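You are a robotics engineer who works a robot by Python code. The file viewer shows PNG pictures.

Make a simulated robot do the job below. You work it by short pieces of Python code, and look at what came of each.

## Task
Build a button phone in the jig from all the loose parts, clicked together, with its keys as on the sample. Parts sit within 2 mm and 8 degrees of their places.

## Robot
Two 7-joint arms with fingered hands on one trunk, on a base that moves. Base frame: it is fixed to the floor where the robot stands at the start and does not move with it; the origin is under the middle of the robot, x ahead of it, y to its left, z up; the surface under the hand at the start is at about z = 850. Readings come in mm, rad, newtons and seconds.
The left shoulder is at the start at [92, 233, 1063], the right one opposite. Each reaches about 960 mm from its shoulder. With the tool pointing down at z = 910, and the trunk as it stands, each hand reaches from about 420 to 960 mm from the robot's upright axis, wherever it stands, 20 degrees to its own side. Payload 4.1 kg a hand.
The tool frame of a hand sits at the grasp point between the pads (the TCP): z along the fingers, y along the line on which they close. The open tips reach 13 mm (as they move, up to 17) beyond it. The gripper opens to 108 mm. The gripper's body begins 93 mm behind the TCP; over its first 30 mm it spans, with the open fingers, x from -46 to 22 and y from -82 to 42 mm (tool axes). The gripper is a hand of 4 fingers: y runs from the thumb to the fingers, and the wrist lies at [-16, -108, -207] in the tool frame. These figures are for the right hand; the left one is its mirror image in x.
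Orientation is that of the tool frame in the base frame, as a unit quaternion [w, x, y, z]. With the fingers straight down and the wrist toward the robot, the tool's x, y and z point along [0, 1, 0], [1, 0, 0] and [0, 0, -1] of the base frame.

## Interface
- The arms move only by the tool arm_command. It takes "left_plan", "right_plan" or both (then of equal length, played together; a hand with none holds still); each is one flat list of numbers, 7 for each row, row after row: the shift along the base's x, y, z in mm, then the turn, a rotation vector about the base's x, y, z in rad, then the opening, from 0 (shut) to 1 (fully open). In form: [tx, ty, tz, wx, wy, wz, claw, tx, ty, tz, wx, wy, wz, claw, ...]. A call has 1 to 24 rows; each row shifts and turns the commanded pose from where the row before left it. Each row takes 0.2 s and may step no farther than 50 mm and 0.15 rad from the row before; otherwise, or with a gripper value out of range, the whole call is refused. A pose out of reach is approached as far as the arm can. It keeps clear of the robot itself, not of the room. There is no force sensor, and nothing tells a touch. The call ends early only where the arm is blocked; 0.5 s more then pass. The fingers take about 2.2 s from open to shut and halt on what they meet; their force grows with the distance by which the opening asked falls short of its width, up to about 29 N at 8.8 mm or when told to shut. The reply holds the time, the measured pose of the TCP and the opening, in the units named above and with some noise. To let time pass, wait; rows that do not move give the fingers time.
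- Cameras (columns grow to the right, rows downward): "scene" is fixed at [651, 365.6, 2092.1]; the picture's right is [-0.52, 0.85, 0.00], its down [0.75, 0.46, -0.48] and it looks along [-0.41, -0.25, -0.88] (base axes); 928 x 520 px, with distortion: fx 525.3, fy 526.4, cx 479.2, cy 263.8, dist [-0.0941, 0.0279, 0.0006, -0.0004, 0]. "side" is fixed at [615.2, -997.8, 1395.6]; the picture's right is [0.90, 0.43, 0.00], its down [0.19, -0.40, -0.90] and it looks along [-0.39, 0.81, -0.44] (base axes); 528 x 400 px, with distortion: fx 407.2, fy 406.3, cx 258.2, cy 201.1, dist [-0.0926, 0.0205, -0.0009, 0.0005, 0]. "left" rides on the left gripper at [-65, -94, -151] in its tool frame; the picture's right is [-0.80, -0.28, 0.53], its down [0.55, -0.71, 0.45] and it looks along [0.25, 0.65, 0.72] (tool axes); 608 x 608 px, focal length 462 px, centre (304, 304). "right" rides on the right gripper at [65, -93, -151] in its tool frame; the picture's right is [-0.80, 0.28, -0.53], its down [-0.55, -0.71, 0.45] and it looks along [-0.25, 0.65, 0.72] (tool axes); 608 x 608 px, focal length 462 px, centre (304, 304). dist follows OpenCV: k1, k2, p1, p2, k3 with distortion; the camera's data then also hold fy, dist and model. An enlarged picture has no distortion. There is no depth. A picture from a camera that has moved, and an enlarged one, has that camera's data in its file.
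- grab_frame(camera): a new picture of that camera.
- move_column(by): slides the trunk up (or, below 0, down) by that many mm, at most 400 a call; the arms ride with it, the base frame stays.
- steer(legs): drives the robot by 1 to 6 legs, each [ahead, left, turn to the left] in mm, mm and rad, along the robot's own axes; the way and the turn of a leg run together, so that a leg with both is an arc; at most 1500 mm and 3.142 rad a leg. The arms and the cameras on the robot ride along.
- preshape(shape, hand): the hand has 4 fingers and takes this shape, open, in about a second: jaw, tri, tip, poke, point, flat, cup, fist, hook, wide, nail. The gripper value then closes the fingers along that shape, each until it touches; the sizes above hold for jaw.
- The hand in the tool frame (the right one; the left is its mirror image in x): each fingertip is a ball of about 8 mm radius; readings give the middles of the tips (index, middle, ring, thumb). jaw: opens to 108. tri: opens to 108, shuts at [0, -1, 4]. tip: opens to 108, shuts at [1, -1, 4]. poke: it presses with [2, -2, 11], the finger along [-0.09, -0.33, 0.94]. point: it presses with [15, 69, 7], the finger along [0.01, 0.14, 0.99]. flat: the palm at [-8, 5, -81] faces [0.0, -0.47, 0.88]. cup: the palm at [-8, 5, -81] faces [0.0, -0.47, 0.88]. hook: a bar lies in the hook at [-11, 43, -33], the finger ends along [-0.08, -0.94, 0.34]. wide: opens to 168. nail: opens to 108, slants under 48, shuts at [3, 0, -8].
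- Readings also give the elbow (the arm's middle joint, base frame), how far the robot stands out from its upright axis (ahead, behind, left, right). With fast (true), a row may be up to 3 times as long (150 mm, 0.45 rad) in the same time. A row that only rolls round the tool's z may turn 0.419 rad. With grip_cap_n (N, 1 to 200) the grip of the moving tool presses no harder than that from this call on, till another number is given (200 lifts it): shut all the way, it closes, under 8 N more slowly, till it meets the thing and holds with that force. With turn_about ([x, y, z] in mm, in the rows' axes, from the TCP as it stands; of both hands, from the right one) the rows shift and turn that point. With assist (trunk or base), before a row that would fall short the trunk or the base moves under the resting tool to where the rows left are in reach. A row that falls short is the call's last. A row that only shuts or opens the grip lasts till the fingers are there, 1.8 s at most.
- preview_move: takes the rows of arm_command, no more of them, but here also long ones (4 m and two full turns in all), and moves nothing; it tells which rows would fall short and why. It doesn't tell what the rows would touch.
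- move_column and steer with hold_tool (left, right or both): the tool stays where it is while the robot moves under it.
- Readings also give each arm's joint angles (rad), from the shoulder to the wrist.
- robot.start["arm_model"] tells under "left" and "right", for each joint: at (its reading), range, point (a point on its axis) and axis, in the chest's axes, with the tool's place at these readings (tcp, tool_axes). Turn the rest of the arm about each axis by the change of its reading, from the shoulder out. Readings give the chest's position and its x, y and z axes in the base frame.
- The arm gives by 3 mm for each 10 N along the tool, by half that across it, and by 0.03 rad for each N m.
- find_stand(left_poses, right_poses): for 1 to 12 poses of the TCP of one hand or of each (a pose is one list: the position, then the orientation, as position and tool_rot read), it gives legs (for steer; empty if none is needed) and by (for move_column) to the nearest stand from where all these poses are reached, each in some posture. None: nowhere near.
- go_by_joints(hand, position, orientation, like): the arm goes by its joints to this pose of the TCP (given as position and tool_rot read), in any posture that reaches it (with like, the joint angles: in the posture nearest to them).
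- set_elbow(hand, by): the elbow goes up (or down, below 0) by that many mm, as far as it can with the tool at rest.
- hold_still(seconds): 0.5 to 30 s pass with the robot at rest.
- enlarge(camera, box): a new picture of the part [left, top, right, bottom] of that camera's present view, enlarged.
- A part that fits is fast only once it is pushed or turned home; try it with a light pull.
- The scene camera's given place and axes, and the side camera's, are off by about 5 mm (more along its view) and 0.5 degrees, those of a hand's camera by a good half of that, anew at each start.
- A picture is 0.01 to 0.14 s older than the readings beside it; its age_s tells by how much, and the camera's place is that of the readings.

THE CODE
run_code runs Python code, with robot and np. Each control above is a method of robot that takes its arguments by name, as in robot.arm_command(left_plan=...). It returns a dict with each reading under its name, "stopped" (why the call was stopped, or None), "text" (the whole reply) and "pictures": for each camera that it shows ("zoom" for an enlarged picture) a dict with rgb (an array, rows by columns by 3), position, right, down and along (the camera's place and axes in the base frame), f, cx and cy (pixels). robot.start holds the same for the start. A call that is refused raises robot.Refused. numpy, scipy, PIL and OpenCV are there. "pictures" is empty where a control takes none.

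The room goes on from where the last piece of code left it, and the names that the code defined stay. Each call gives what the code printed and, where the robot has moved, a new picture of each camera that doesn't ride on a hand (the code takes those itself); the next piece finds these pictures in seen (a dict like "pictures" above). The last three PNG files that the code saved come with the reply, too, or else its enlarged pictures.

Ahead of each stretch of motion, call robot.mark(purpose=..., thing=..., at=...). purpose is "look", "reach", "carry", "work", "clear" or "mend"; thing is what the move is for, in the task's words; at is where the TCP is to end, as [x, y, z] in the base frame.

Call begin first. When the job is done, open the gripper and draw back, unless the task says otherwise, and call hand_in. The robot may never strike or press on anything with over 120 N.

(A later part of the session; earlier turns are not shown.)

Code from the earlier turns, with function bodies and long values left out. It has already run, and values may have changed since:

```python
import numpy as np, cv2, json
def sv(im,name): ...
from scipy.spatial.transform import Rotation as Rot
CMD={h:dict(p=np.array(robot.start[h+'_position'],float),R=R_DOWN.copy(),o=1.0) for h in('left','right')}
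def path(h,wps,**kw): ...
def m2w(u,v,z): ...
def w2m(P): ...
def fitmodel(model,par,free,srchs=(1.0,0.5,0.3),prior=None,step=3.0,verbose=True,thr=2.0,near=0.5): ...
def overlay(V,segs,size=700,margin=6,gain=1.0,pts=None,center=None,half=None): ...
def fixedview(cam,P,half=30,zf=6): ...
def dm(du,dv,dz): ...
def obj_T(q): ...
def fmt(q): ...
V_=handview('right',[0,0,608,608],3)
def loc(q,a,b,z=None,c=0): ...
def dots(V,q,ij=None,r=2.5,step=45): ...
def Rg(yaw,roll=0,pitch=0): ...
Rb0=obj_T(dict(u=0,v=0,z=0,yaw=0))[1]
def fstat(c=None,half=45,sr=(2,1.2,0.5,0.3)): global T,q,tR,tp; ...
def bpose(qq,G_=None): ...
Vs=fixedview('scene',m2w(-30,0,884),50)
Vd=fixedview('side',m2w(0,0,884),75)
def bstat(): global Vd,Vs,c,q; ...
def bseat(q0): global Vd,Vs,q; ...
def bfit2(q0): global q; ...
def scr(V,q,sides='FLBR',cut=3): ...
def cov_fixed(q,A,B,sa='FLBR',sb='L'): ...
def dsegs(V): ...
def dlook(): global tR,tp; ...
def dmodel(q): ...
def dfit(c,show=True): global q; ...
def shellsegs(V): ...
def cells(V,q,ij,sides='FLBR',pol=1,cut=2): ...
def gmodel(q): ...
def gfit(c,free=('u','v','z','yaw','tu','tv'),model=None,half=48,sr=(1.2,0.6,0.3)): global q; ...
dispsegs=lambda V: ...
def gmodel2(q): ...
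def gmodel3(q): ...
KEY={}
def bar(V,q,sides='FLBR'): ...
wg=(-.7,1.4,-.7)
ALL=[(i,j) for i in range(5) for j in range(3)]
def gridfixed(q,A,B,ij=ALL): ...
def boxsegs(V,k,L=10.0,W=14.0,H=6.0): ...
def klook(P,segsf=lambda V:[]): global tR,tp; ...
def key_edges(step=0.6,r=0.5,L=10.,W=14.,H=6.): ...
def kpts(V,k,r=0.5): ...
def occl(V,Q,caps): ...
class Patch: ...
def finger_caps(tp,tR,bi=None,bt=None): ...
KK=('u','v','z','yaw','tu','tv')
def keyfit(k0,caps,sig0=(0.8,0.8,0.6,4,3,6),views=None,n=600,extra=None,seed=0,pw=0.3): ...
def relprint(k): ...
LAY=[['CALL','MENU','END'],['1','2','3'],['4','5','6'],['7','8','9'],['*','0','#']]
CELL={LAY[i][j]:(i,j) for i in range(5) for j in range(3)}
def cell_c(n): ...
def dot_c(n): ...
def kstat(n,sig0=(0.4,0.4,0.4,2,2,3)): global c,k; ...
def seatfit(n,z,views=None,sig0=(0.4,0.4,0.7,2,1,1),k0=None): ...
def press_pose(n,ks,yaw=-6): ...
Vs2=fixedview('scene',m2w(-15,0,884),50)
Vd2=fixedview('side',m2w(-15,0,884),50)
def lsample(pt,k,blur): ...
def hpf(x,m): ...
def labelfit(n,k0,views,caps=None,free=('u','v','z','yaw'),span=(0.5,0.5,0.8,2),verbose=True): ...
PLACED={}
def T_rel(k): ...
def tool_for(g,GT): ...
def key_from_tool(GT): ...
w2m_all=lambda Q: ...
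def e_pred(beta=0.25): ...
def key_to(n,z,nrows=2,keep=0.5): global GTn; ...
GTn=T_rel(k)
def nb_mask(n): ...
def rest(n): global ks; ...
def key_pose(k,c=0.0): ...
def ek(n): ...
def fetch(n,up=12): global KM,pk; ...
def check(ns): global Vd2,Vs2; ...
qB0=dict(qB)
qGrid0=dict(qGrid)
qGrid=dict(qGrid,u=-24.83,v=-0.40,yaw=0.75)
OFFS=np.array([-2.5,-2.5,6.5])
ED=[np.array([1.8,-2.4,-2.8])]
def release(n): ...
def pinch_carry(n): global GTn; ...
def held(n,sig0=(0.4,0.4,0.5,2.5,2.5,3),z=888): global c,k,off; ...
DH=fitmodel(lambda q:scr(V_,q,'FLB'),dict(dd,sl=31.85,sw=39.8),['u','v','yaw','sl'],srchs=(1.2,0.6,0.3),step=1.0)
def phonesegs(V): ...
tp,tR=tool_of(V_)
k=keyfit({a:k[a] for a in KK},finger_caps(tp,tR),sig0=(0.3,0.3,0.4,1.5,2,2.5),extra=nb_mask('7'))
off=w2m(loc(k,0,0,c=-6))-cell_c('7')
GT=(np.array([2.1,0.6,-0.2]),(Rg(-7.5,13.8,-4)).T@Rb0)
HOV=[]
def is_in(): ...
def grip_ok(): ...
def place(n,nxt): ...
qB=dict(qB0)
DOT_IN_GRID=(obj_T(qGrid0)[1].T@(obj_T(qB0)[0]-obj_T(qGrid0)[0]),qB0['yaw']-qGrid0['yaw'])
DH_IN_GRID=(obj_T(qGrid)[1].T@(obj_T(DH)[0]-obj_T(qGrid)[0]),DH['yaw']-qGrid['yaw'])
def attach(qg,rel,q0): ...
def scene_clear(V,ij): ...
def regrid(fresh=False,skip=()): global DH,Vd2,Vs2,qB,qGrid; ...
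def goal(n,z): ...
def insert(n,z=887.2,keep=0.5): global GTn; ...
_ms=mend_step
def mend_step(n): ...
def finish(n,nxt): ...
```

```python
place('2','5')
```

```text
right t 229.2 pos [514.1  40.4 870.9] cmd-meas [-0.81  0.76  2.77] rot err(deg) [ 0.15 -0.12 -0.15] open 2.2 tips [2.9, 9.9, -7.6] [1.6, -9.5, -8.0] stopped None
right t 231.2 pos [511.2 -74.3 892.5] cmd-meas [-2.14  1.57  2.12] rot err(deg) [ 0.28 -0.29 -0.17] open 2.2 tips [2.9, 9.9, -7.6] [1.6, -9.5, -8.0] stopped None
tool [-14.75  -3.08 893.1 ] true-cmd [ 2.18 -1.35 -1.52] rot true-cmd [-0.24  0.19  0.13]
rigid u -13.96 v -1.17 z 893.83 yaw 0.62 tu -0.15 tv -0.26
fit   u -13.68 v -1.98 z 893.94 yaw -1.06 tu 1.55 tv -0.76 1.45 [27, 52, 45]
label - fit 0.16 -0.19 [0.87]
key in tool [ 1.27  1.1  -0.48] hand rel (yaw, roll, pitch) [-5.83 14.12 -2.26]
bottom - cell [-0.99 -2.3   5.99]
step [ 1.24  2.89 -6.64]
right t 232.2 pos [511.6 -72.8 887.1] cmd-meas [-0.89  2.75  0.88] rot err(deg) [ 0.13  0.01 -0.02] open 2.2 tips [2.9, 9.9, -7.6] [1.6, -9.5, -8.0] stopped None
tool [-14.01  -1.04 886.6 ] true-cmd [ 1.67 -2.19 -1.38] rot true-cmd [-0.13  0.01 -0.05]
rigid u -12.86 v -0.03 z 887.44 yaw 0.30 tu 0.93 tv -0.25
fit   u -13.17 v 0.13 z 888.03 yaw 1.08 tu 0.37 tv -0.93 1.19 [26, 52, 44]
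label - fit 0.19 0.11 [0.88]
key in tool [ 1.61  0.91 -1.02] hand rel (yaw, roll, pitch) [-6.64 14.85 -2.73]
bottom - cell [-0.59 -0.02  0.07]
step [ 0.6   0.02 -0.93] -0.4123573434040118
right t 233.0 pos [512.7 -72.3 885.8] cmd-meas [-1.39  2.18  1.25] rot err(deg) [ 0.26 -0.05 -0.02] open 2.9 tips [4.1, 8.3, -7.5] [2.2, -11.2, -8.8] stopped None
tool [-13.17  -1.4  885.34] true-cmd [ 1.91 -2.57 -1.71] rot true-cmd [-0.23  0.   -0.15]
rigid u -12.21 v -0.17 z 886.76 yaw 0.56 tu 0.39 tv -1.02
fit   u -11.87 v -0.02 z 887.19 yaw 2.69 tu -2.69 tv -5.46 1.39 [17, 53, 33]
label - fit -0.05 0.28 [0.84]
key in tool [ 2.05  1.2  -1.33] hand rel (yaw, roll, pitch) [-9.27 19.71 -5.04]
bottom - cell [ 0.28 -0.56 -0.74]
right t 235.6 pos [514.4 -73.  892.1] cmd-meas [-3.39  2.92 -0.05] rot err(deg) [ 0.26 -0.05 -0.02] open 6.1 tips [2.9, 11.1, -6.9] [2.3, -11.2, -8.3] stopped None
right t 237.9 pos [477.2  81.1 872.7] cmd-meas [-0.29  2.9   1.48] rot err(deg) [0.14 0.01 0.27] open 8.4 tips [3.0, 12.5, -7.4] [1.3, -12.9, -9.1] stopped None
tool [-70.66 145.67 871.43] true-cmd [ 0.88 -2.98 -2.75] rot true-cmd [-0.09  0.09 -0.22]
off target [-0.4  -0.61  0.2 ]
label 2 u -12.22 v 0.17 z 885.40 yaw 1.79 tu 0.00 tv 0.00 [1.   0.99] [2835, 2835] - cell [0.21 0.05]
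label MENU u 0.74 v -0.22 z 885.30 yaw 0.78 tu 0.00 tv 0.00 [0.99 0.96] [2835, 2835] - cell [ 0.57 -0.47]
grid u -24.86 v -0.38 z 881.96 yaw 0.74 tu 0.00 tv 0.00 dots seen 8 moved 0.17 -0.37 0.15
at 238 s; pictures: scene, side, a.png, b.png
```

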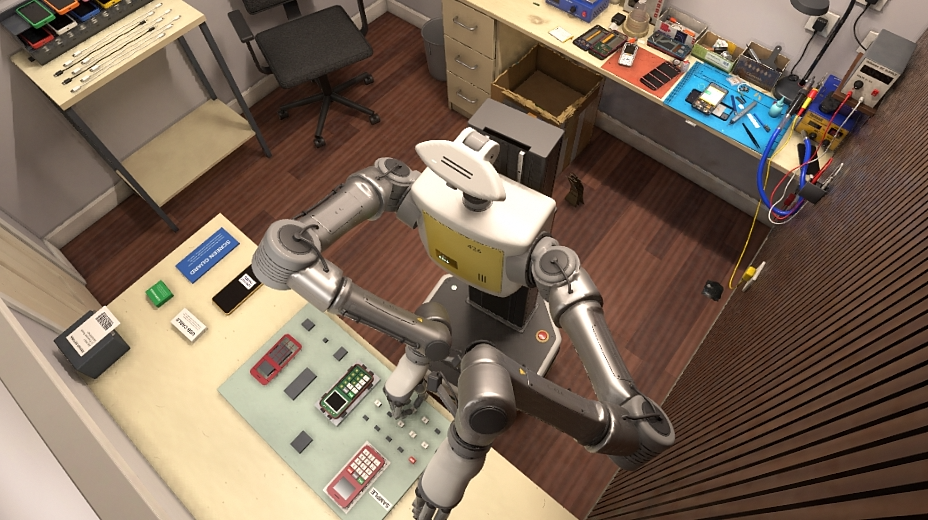

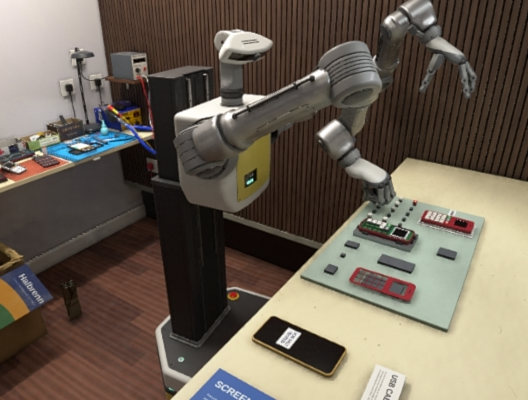

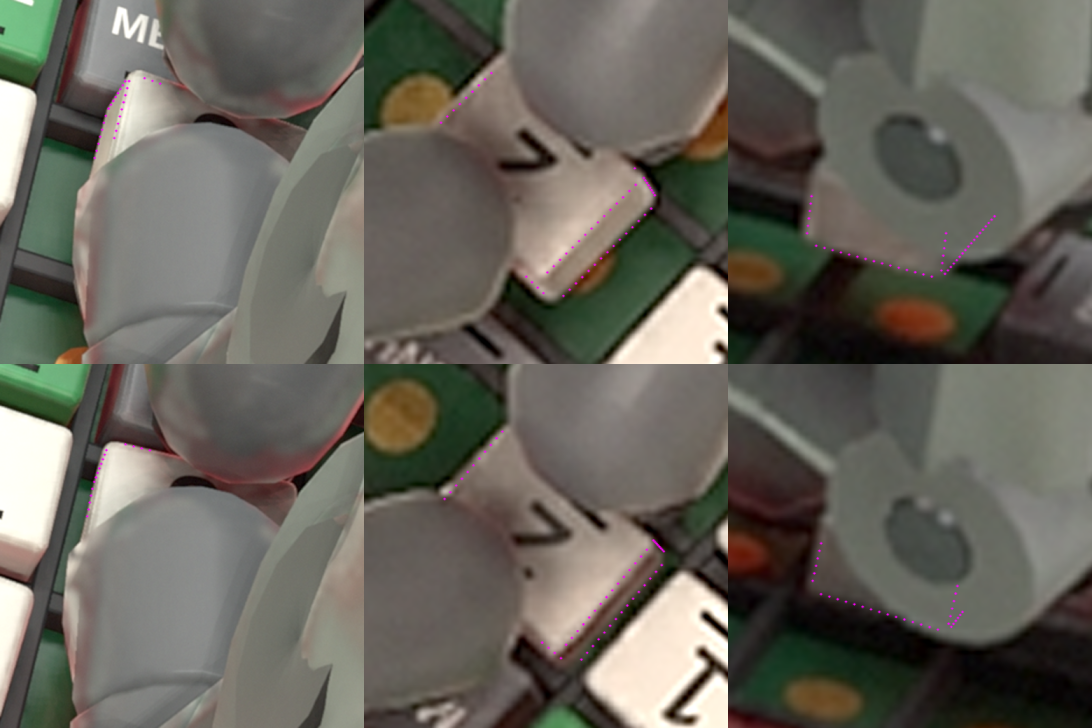

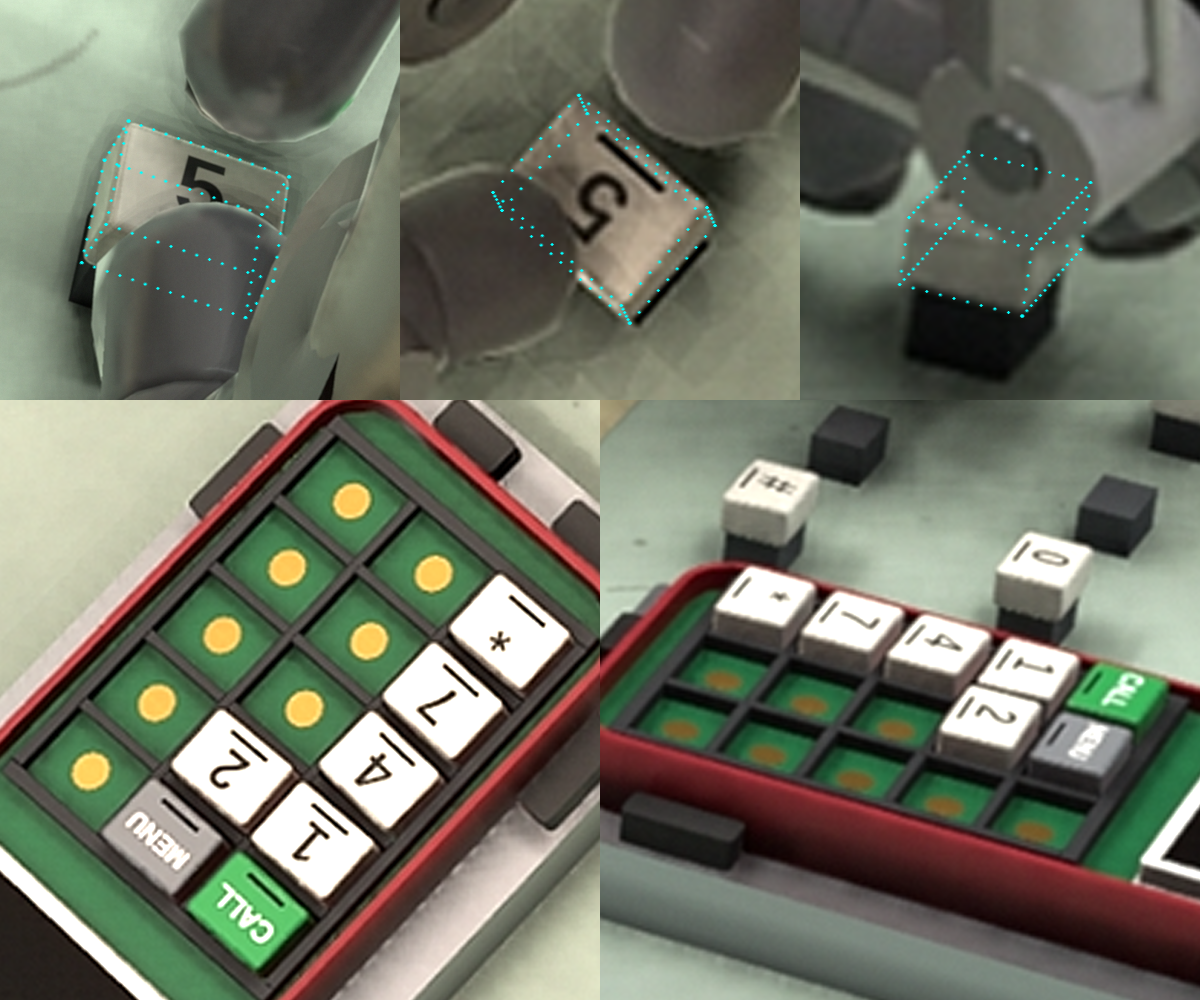

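```python
place('5','8')
```

```text
right t 239.4 pos [479.1  82.4 872.1] cmd-meas [-1.71  2.15  1.89] rot err(deg) [0.14 0.01 0.27] open 3.1 tips [3.0, 8.7, -7.0] [2.2, -11.6, -9.1] stopped None
right t 241.6 pos [495.7 -74.8 893.8] cmd-meas [1.02 3.35 0.46] rot err(deg) [ 0.23 -0.04  0.01] open 2.9 tips [3.0, 8.7, -7.0] [2.2, -11.6, -9.1] stopped None
tool [-28.51  -6.07 892.35] true-cmd [ 0.82 -3.8  -1.91] rot true-cmd [-0.16  0.16 -0.08]
rigid u -27.72 v -4.15 z 893.08 yaw 0.57 tu -0.13 tv -0.18
fit   u -27.64 v -4.99 z 893.19 yaw 1.01 tu 1.75 tv 1.81 1.22 [27, 53, 44]
label - fit -0.01 -0.21 [0.89]
key in tool [ 1.2   0.8  -0.52] hand rel (yaw, roll, pitch) [-7.85 11.57 -2.41]
bottom - cell [-2.6  -4.54  5.24]
step [ 2.61  3.93 -6.17]
right t 242.6 pos [499.6 -72.1 888.1] cmd-meas [ 0.28  4.16 -0.01] rot err(deg) [-0.06 -0.16  0.09] open 3.0 tips [3.0, 8.7, -7.0] [2.2, -11.6, -9.1] stopped None
tool [-25.32  -3.04 887.04] true-cmd [ 1.39 -4.71 -1.06] rot true-cmd [ 0.06  0.08 -0.22]
rigid u -24.44 v -2.09 z 887.86 yaw 0.50 tu 0.92 tv 1.13
fit   u -24.42 v -1.84 z 887.61 yaw 0.01 tu -0.92 tv -1.91 1.17 [27, 52, 46]
label - fit 0.08 -0.24 [0.89]
key in tool [ 1.25  0.83 -0.26] hand rel (yaw, roll, pitch) [-7.55 14.83 -3.83]
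bottom - cell [ 0.39 -1.81 -0.34]
step [-0.38  1.83 -0.51] 0.44342480685034796
right t 243.2 pos [502.4 -69.7 886.1] cmd-meas [-2.63  3.62  1.48] rot err(deg) [ 0.03 -0.2   0.05] open 3.4 tips [3.0, 8.7, -7.0] [2.2, -11.6, -9.1] stopped None
tool [-25.51  -0.08 886.12] true-cmd [ 1.58 -3.57 -1.47] rot true-cmd [ 0.07  0.13 -0.14]
rigid u -24.57 v 0.98 z 886.69 yaw 0.54 tu -0.98 tv -1.90
fit   u -24.66 v 1.01 z 887.24 yaw 1.17 tu -0.71 tv -5.71 1.38 [16, 38, 36]
label - fit 0.15 0.25 [0.87]
key in tool [ 1.55  0.85 -0.76] hand rel (yaw, roll, pitch) [-8.39 18.58 -2.99]
bottom - cell [ 0.24  0.94 -0.68]
step [-0.22 -0.92 -0.14] -0.36979633828216346
right t 243.8 pos [501.3 -70.2 887.3] cmd-meas [-1.89  3.24  0.14] rot err(deg) [-0.04 -0.11 -0.32] open 3.4 tips [3.0, 8.7, -7.0] [2.2, -11.6, -9.1] stopped None
tool [-25.93  -1.43 886.53] true-cmd [ 1.38 -4.   -0.91] rot true-cmd [0.11 0.1  0.24]
rigid u -24.99 v -0.20 z 887.66 yaw 1.18 tu -0.68 tv -5.68
fit   u -25.41 v 0.06 z 887.57 yaw -1.66 tu 2.44 tv -5.75 1.24 [19, 53, 45]
label - fit 0.38 0.33 [0.82]
key in tool [ 1.94  0.58 -0.59] hand rel (yaw, roll, pitch) [-5.25 18.36 -0.18]
bottom - cell [-0.1   0.03 -0.36]
right t 244.9 pos [500.2 -72.1 890.2] cmd-meas [-1.09  5.18  2.24] rot err(deg) [-0.04 -0.11 -0.32] open 5.7 tips [3.2, 11.3, -7.0] [2.9, -11.9, -9.6] stopped None
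right t 247.3 pos [484.  117.9 872.5] cmd-meas [-1.46  2.6   2.03] rot err(deg) [-0.14 -0.19  0.16] open 7.3 tips [3.3, 11.5, -6.9] [0.7, -11.4, -9.2] stopped None
tool [-69.04 183.44 872.55] true-cmd [ 2.25 -2.14 -1.98] rot true-cmd [ 0.02  0.26 -0.26]
off target [1.23 0.16 1.32]
label 5 u -24.78 v 0.16 z 885.40 yaw 0.99 tu 0.00 tv 0.00 [1.   0.99] [2835, 2835] - cell [0.08 0.54]
label 2 u -12.03 v 0.55 z 885.40 yaw 1.48 tu 0.00 tv 0.00 [0.99 0.99] [2835, 2835] - cell [0.23 0.77]
grid u -24.85 v 0.02 z 881.96 yaw 0.54 tu 0.00 tv 0.00 dots seen 7 moved 0.01 0.41 -0.20
at 247 s; pictures: scene, side, a.png, b.png
```

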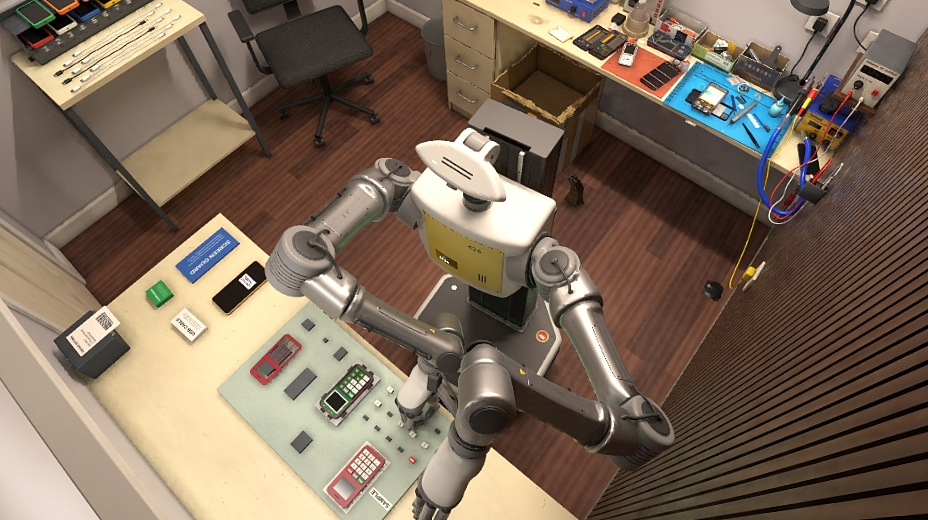

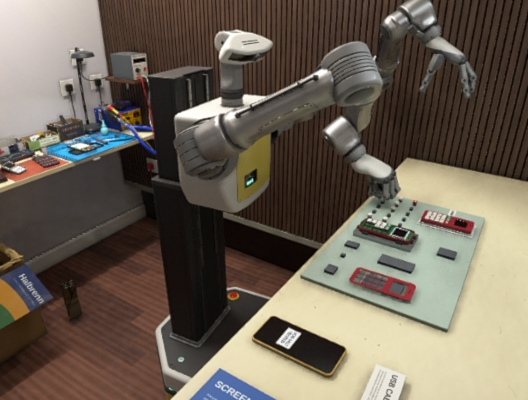

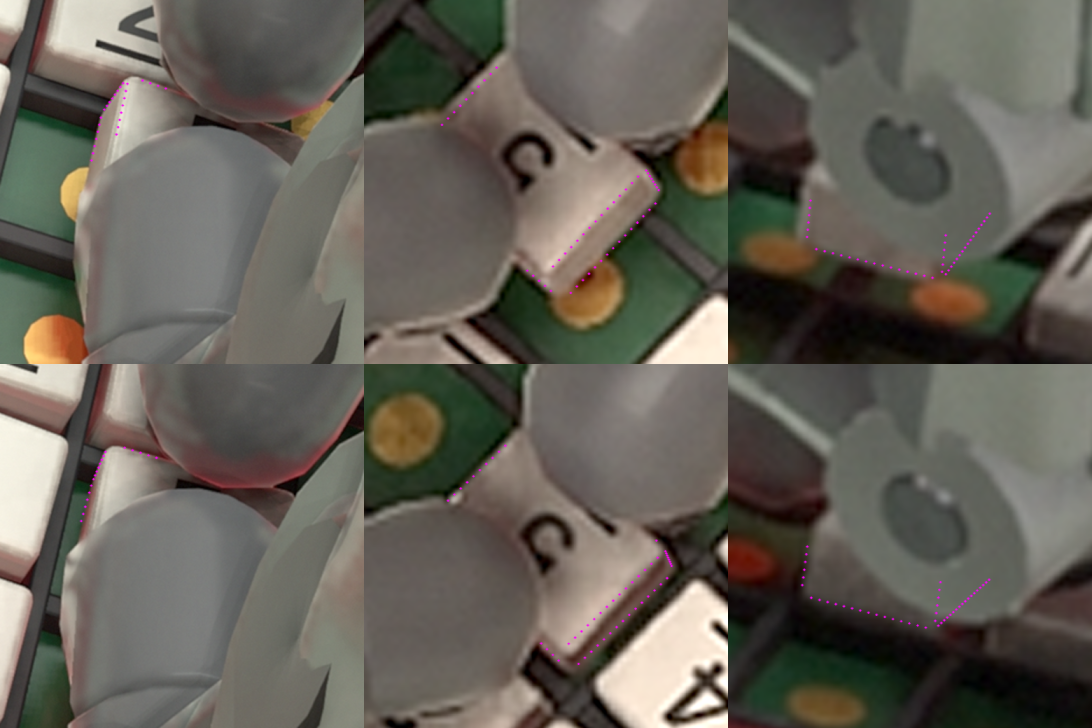

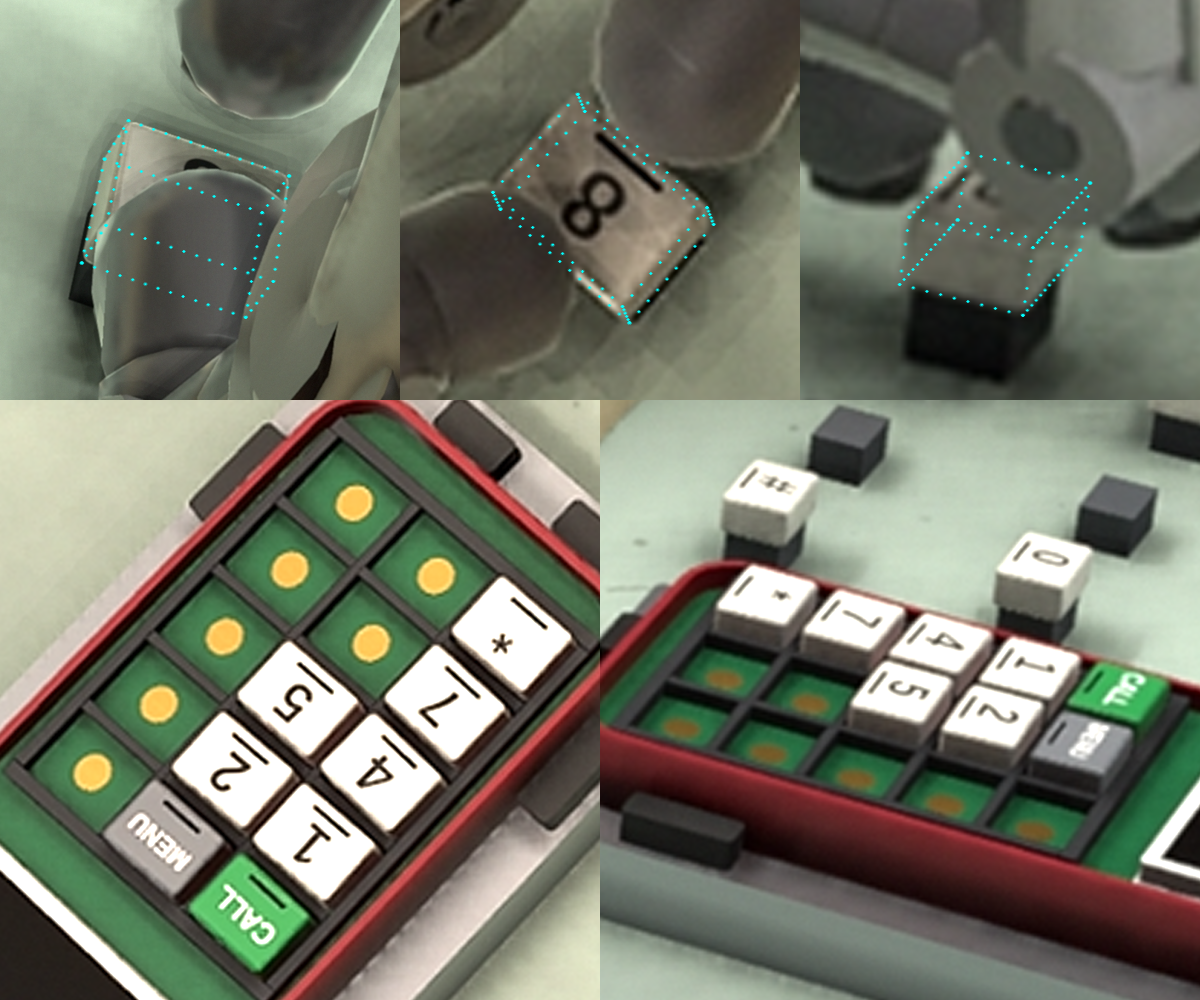

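```python
place('8','0')
```

```text
right t 248.9 pos [483.2 119.1 870.8] cmd-meas [-1.9   1.42  2.42] rot err(deg) [-0.14 -0.19  0.16] open 2.1 tips [2.4, 9.7, -6.8] [1.9, -10.9, -8.8] stopped None
right t 251.3 pos [486.  -71.2 892.9] cmd-meas [-1.37  2.58  1.3 ] rot err(deg) [ 0.37 -0.09  0.13] open 2.2 tips [2.4, 9.7, -6.8] [1.9, -10.9, -8.8] stopped None
tool [-38.67  -4.57 892.38] true-cmd [ 3.02 -3.34 -1.83] rot true-cmd [-0.39  0.13 -0.13]
rigid u -37.88 v -2.66 z 893.10 yaw 0.31 tu -0.07 tv -0.40
fit   u -38.06 v -2.27 z 893.52 yaw 2.22 tu 0.59 tv 1.14 1.27 [39, 54, 42]
label - fit 0.10 -0.24 [0.91]
key in tool [ 2.42  0.48 -0.57] hand rel (yaw, roll, pitch) [-9.31 12.17 -3.59]
bottom - cell [-0.49 -2.2   5.56]
step [ 0.73  2.1  -6.67]
right t 252.3 pos [488.  -69.8 886.3] cmd-meas [-2.34  3.15  1.23] rot err(deg) [-0.07 -0.32 -0.23] open 2.2 tips [2.4, 9.7, -6.8] [1.9, -10.9, -8.8] stopped None
tool [-38.37  -2.5  886.04] true-cmd [ 2.59 -3.37 -1.49] rot true-cmd [0.02 0.18 0.16]
rigid u -37.64 v -0.36 z 887.17 yaw 0.73 tu 0.19 tv 0.97
fit   u -37.41 v -0.07 z 886.96 yaw 3.39 tu -0.40 tv -7.01 1.57 [16, 39, 33]
label - fit -0.04 0.17 [0.91]
key in tool [ 2.78  0.61 -0.26] hand rel (yaw, roll, pitch) [-12.42  20.11  -2.53]
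bottom - cell [ 0.02 -0.6  -0.95]
right t 256.1 pos [486.5 -71.3 889.7] cmd-meas [-1.14  4.69  2.83] rot err(deg) [-0.15 -0.23 -0.13] open 4.9 tips [2.9, 11.0, -7.2] [2.2, -11.4, -9.4] stopped None
right t 257.9 pos [510.4   1.8 873.5] cmd-meas [-2.89  3.09  0.66] rot err(deg) [ 0.29 -0.16  0.11] open 7.1 tips [3.4, 11.5, -6.2] [1.4, -12.2, -9.6] stopped None
tool [-27.29  70.54 872.78] true-cmd [ 2.46 -4.29 -1.38] rot true-cmd [-0.27  0.07 -0.17]
off target [ 0.92 -1.79  1.55]
label 8 u -37.57 v -0.27 z 885.28 yaw 0.46 tu 0.00 tv 0.00 [0.04 0.98] [2835, 2835] - cell [-0.11 -0.18]
label 5 u -24.87 v 0.69 z 884.69 yaw 1.60 tu 0.00 tv 0.00 [0.01 0.99] [2835, 2835] - cell [-0.01  0.67]
grid u -24.86 v -0.33 z 881.96 yaw 0.71 tu 0.00 tv 0.00 dots seen 1 moved -0.00 -0.36 0.17
at 258 s; pictures: scene, side, a.png, b.png
```

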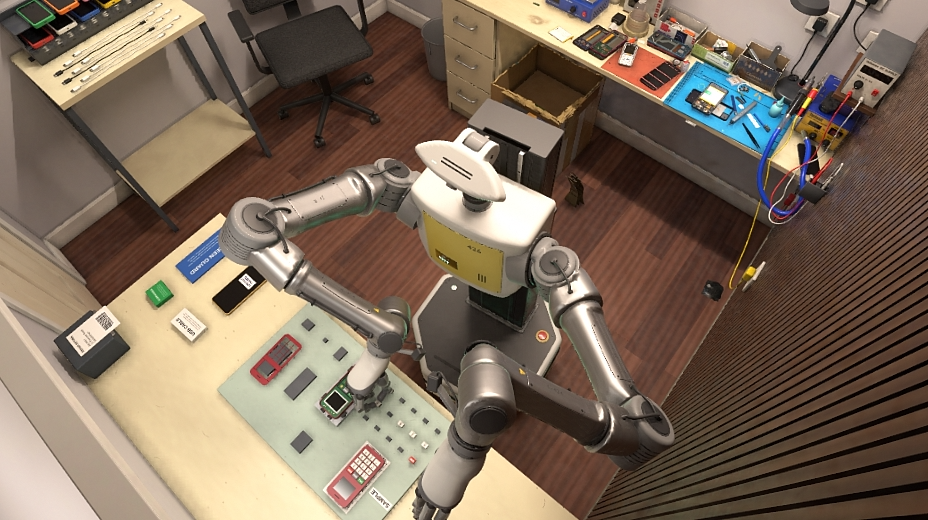

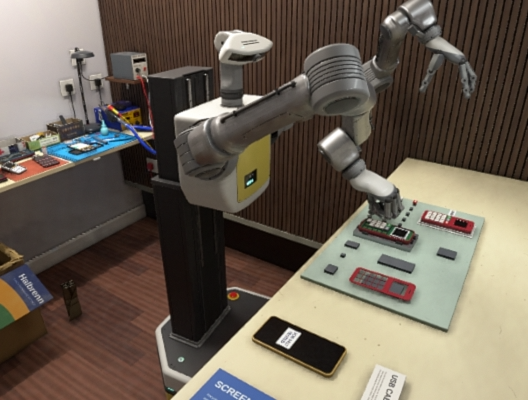

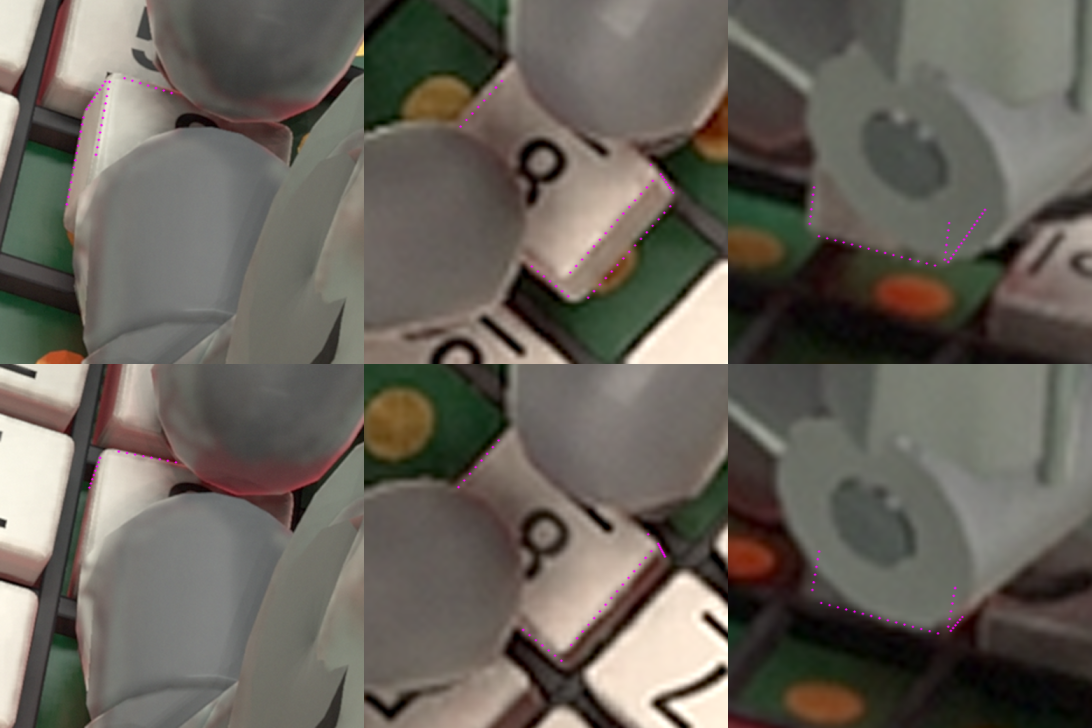

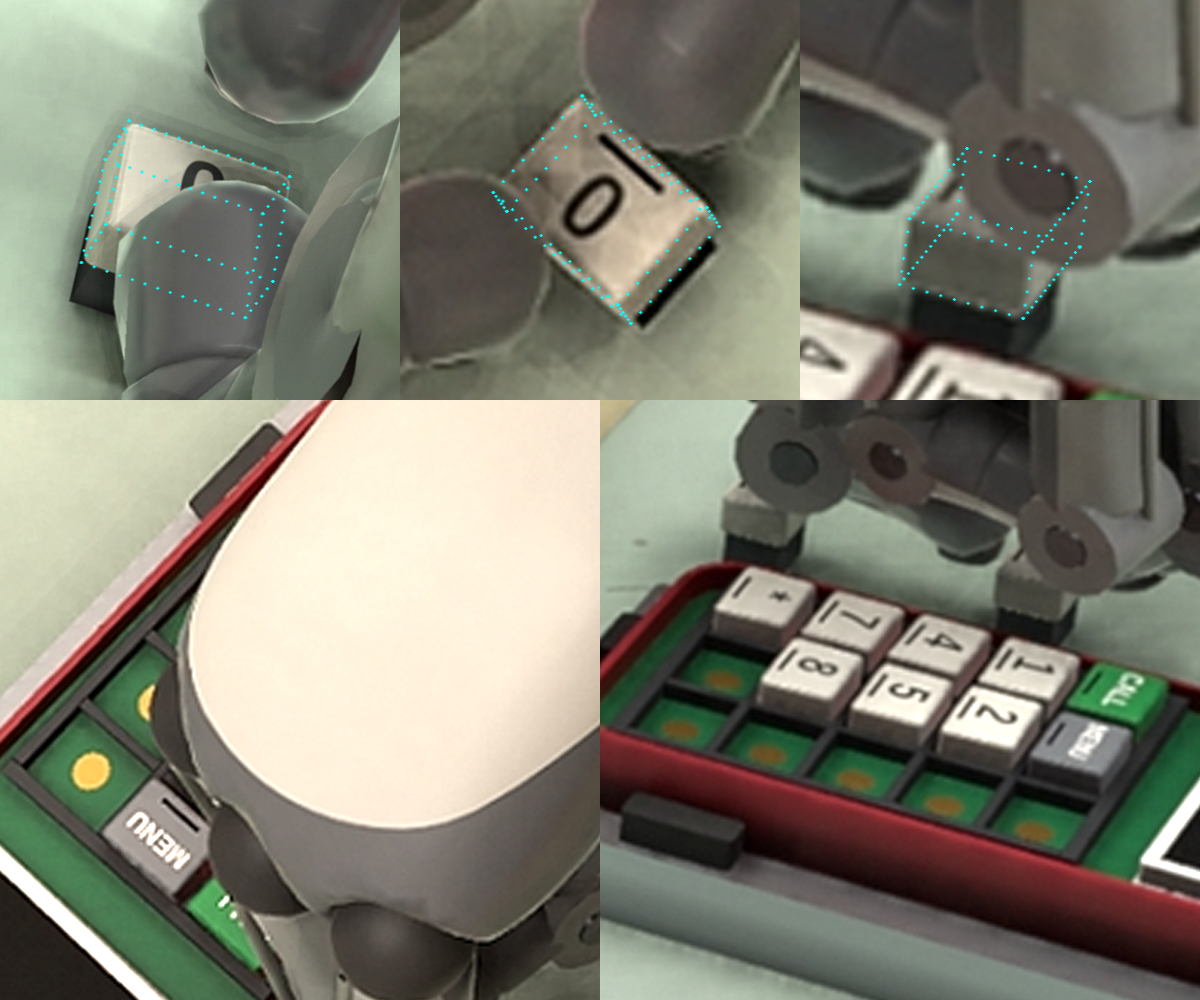

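```python
place('0','END')
```

```text
right t 259.4 pos [509.4   3.6 869.8] cmd-meas [-2.55  3.19  2.81] rot err(deg) [ 0.3  -0.16  0.02] open 1.1 tips [3.0, 9.1, -7.2] [1.3, -11.1, -7.5] stopped None
right t 261.2 pos [471.8 -70.8 892.8] cmd-meas [-0.21  3.68  1.41] rot err(deg) [0.15 0.04 0.14] open 1.2 tips [3.0, 9.1, -7.2] [1.3, -11.1, -7.5] stopped None
tool [-53.79  -5.36 892.24] true-cmd [ 1.02 -3.72 -1.97] rot true-cmd [-0.15 -0.07 -0.17]
rigid u -53.00 v -3.45 z 892.97 yaw 0.44 tu 0.09 tv -0.13
fit   u -53.17 v -3.56 z 893.13 yaw 3.08 tu 1.91 tv -0.59 1.37 [31, 64, 43]
label - fit -0.06 -0.22 [0.91]
key in tool [ 1.88  0.44 -0.42] hand rel (yaw, roll, pitch) [-10.14  13.93  -2.12]
bottom - cell [-2.95 -3.1   5.17]
step [ 2.93  2.92 -6.37]
right t 262.1 pos [474.8 -67.4 886.7] cmd-meas [0.12 2.75 1.15] rot err(deg) [ 0.14 -0.07 -0.16] open 1.5 tips [3.0, 9.1, -7.2] [1.3, -11.1, -7.5] stopped None
tool [-51.    -2.01 886.02] true-cmd [ 0.88 -3.3  -1.83] rot true-cmd [-0.18  0.01  0.07]
rigid u -50.33 v -0.37 z 886.90 yaw 0.84 tu 0.88 tv -0.33
fit   u -50.28 v -0.11 z 886.78 yaw -0.60 tu 2.93 tv -3.88 1.65 [22, 60, 15]
label - fit -0.06 0.27 [0.92]
key in tool [ 2.26  0.39 -0.21] hand rel (yaw, roll, pitch) [-8.67 17.14  0.43]
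bottom - cell [ 0.05  0.29 -1.16]
right t 263.6 pos [477.1 -68.7 891.6] cmd-meas [-2.48  4.09  1.25] rot err(deg) [ 0.16  0.09 -0.14] open 3.8 tips [3.1, 10.8, -6.9] [1.3, -11.1, -7.5] stopped None
right t 266.3 pos [572.7 139.9 870.8] cmd-meas [-1.56  5.39  3.27] rot err(deg) [-0.14 -0.35  0.05] open 5.5 tips [2.7, 12.3, -6.7] [2.0, -11.1, -7.3] stopped None
tool [ 15.39 218.39 869.83] true-cmd [ 2.62 -4.61 -4.23] rot true-cmd [ 0.14  0.35 -0.09]
off target [ 1.56 -1.89 -1.4 ]
label 0 u -50.31 v -0.54 z 885.33 yaw 1.18 tu 0.00 tv 0.00 [1.   0.99] [2835, 2835] - cell [-0.25  0.11]
label 8 u -37.07 v -0.60 z 885.36 yaw 0.86 tu 0.00 tv 0.00 [1.   0.99] [2835, 2835] - cell [ 0.38 -0.11]
grid u -24.90 v -0.34 z 881.96 yaw 0.71 tu 0.00 tv 0.00 dots seen 5 moved -0.05 -0.01 0.00
at 266 s; pictures: scene, side, a.png, b.png
```

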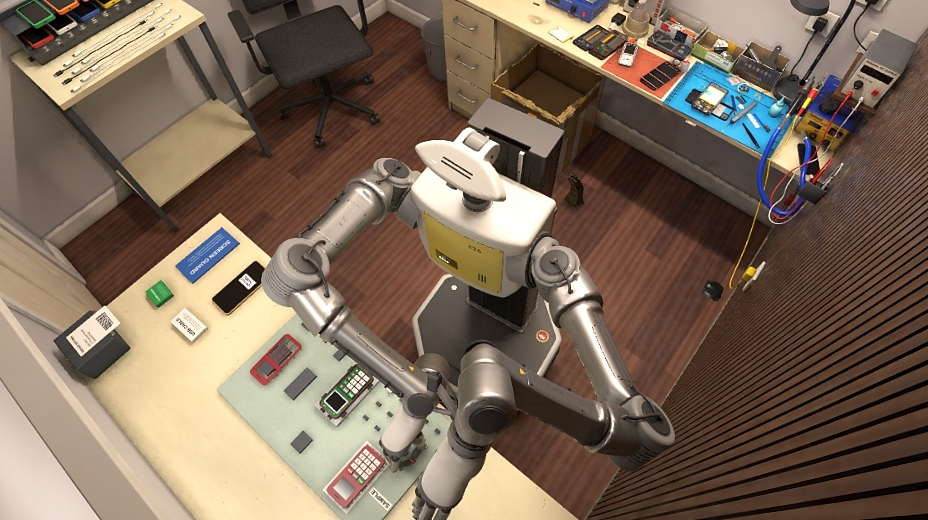

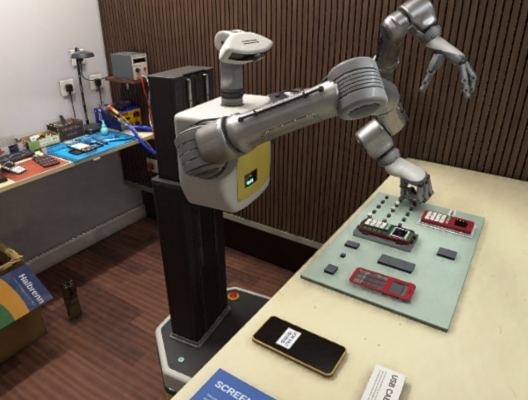

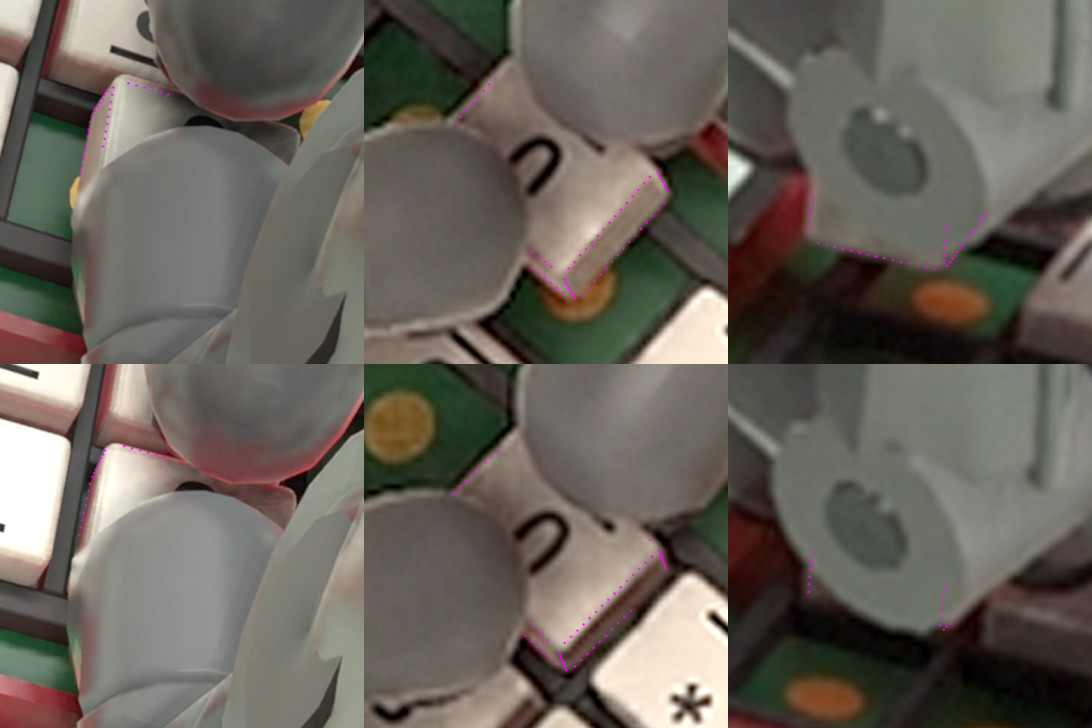

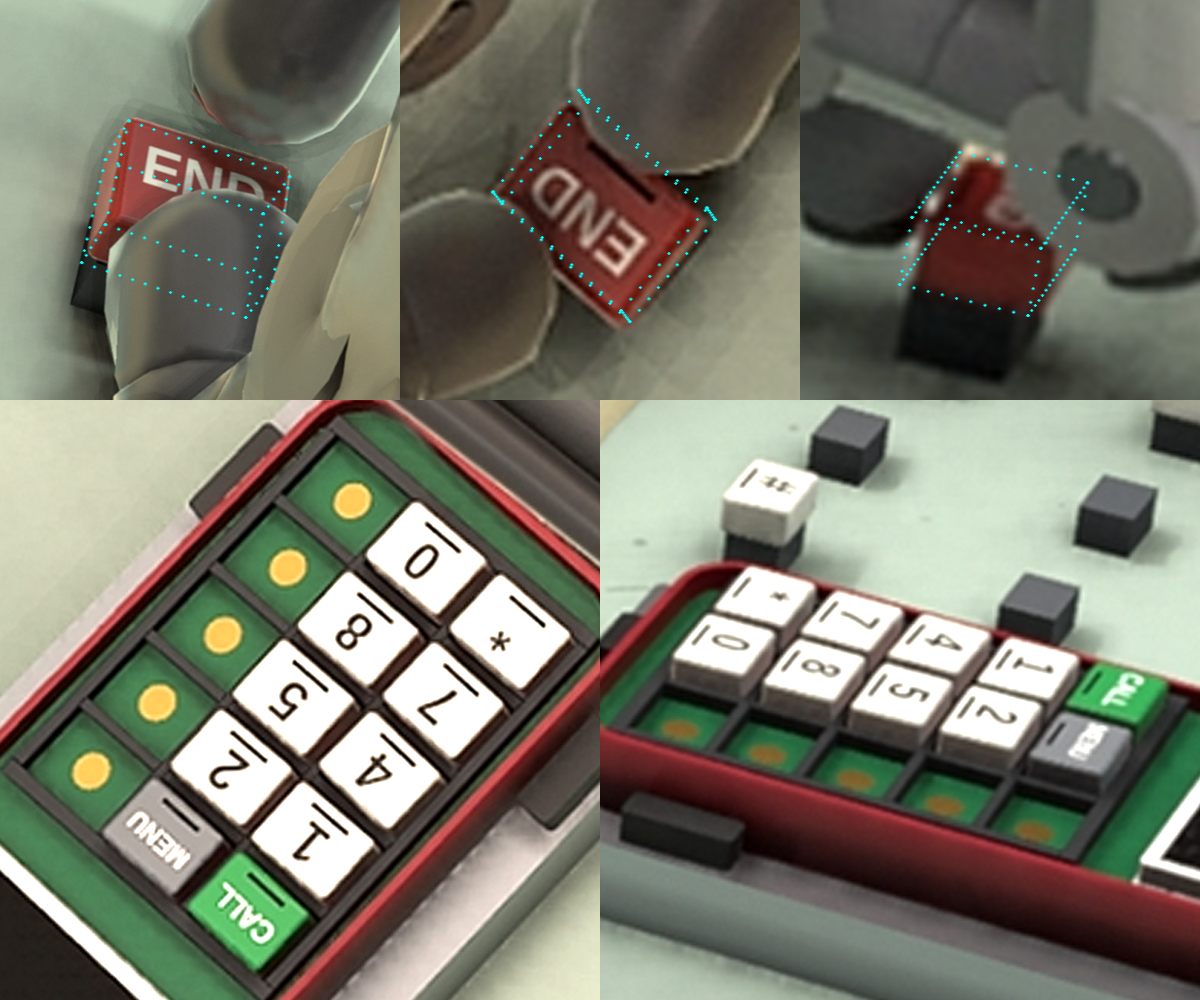

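```python
import inspect
print(KEY['END'])
from PIL import Image
Image.new('RGB',(8,8)).save('a.png')
```

```text
{'u': 15.0, 'v': 222.1, 'z': 871.8, 'yaw': 0, 'tu': 0, 'tv': 0}
at 266 s; pictures: a.png
```

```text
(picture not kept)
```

```python
caps=finger_caps(tp,tR)
kk=keyfit(dict(KEY['END']),caps,sig0=(1,1,0.5,4,4,4))
print(fmt(kk),kk['score'],kk['n'])
try:
    kl=labelfit('END',{a:KEY['END'][a] for a in KK},(Vs,),caps,free=('u','v','yaw'),span=(1.2,1.2,4),verbose=True)
except Exception as e: print(e)
im=np.hstack([overlay(V,boxsegs(V,kk),400,center=loc(KEY['END'],0,0),half=16,gain=1.8) for V in (V_,Vs,Vd)])
sv(np.vstack([im,cv2.resize(kk['im'],(1200,400))]),'a.png')
print(GT)
```

```text
u 15.87 v 222.32 z 871.86 yaw 1.51 tu -1.29 tv -2.59 1.3457079863982904 [54, 54, 43]
label END u 16.18 v 222.16 z 871.80 yaw 1.53 tu 0.00 tv 0.00 [0.96] [1563] - cell [ 15.68 238.79]
(array([ 2.1,  0.6, -0.2]), array([[ 0.11,  0.96,  0.24],
       [ 0.99, -0.13,  0.07],
       [ 0.1 ,  0.23, -0.97]]))
at 266 s; pictures: a.png
```

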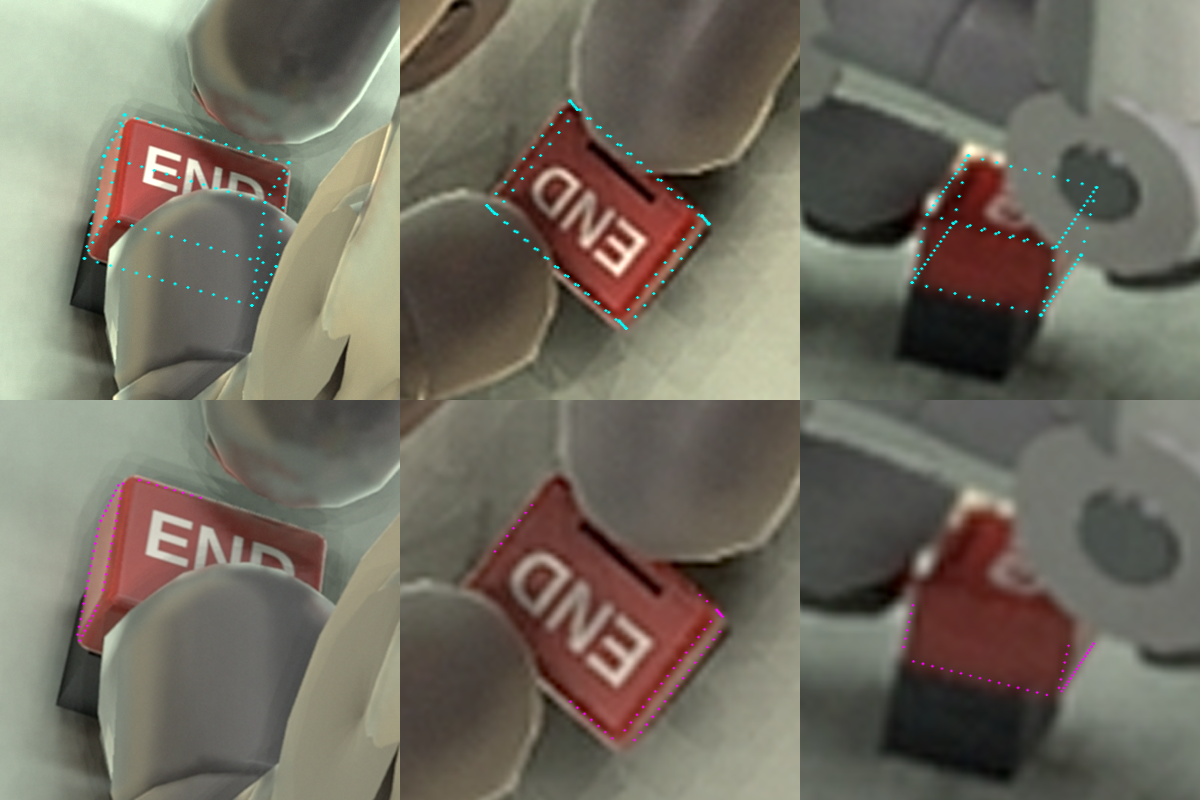

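```python
KEY['END'].update(u=16.05,v=222.2)
pk,_=key_pose(KEY['END'])
print(w2m(pk)-w2m(tp))
place('END','3')
```

```text
[-0.51  1.99  1.4 ]
right t 267.8 pos [572.8 143.9 871.6] cmd-meas [-1.88  3.43  3.86] rot err(deg) [-0.14 -0.35  0.05] open 3.1 tips [2.8, 8.9, -6.5] [2.1, -12.3, -9.6] stopped None
right t 271.2 pos [520.3 -93.7 892.4] cmd-meas [-1.2   3.38  2.  ] rot err(deg) [ 0.17  0.07 -0.18] open 2.8 tips [3.4, 8.5, -7.4] [2.1, -12.3, -9.6] stopped None
tool [ -2.54 -21.26 892.85] true-cmd [ 1.9  -3.58 -1.55] rot true-cmd [-0.21 -0.12  0.08]
rigid u -1.76 v -19.34 z 893.58 yaw 0.69 tu 0.15 tv -0.19
fit   u -2.76 v -19.34 z 894.81 yaw 1.51 tu -0.53 tv 0.56 1.1 [31, 53, 42]
label - fit 0.45 -0.23 [0.86]
key in tool [ 2.19 -0.08 -1.49] hand rel (yaw, roll, pitch) [-8.27 13.15 -4.77]
bottom - cell [-3.1  -2.78  6.85]
step [ 3.12  2.64 -7.72]
right t 272.2 pos [524.  -91.1 884.4] cmd-meas [-1.44  2.94  2.28] rot err(deg) [ 0.03 -0.23  0.08] open 3.8 tips [3.5, 8.9, -7.8] [1.6, -10.9, -8.4] stopped None
tool [  0.84 -18.88 883.84] true-cmd [ 2.16 -3.85 -2.85] rot true-cmd [0.02 0.2  0.01]
rigid u 0.86 v -17.09 z 885.79 yaw 0.54 tu -0.61 tv 0.46
fit   u 0.40 v -16.59 z 886.99 yaw -0.14 tu -1.05 tv -4.37 1.09 [21, 54, 19]
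label - fit 0.36 -0.04 [0.81]
key in tool [ 2.9  -0.31 -2.57] hand rel (yaw, roll, pitch) [-8.   18.01 -4.54]
bottom - cell [-0.   -0.44 -0.95]
right t 273.3 pos [522.5 -91.4 890. ] cmd-meas [-0.23  3.28  1.68] rot err(deg) [-0.06 -0.29  0.06] open 5.3 tips [3.2, 11.1, -7.2] [1.6, -10.9, -8.4] stopped None
right t 275.7 pos [524.5 113.2 870.4] cmd-meas [-0.71  1.74  4.03] rot err(deg) [ 0.21 -0.22  0.  ] open 7.4 tips [2.7, 12.0, -7.3] [2.4, -11.4, -8.2] stopped None
tool [-28.23 183.82 870.77] true-cmd [ 1.43 -2.26 -3.66] rot true-cmd [-0.23  0.29 -0.14]
off target [-0.01  0.54 -0.46]
label END u 0.06 v -16.89 z 885.34 yaw 0.52 tu 0.00 tv 0.00 [0.99 0.94] [2835, 2835] - cell [-0.44 -0.26]
grid u -25.30 v -0.29 z 881.96 yaw 0.69 tu 0.00 tv 0.00 dots seen 4 moved -0.40 0.05 -0.01
at 276 s; pictures: scene, side, a.png, b.png
```

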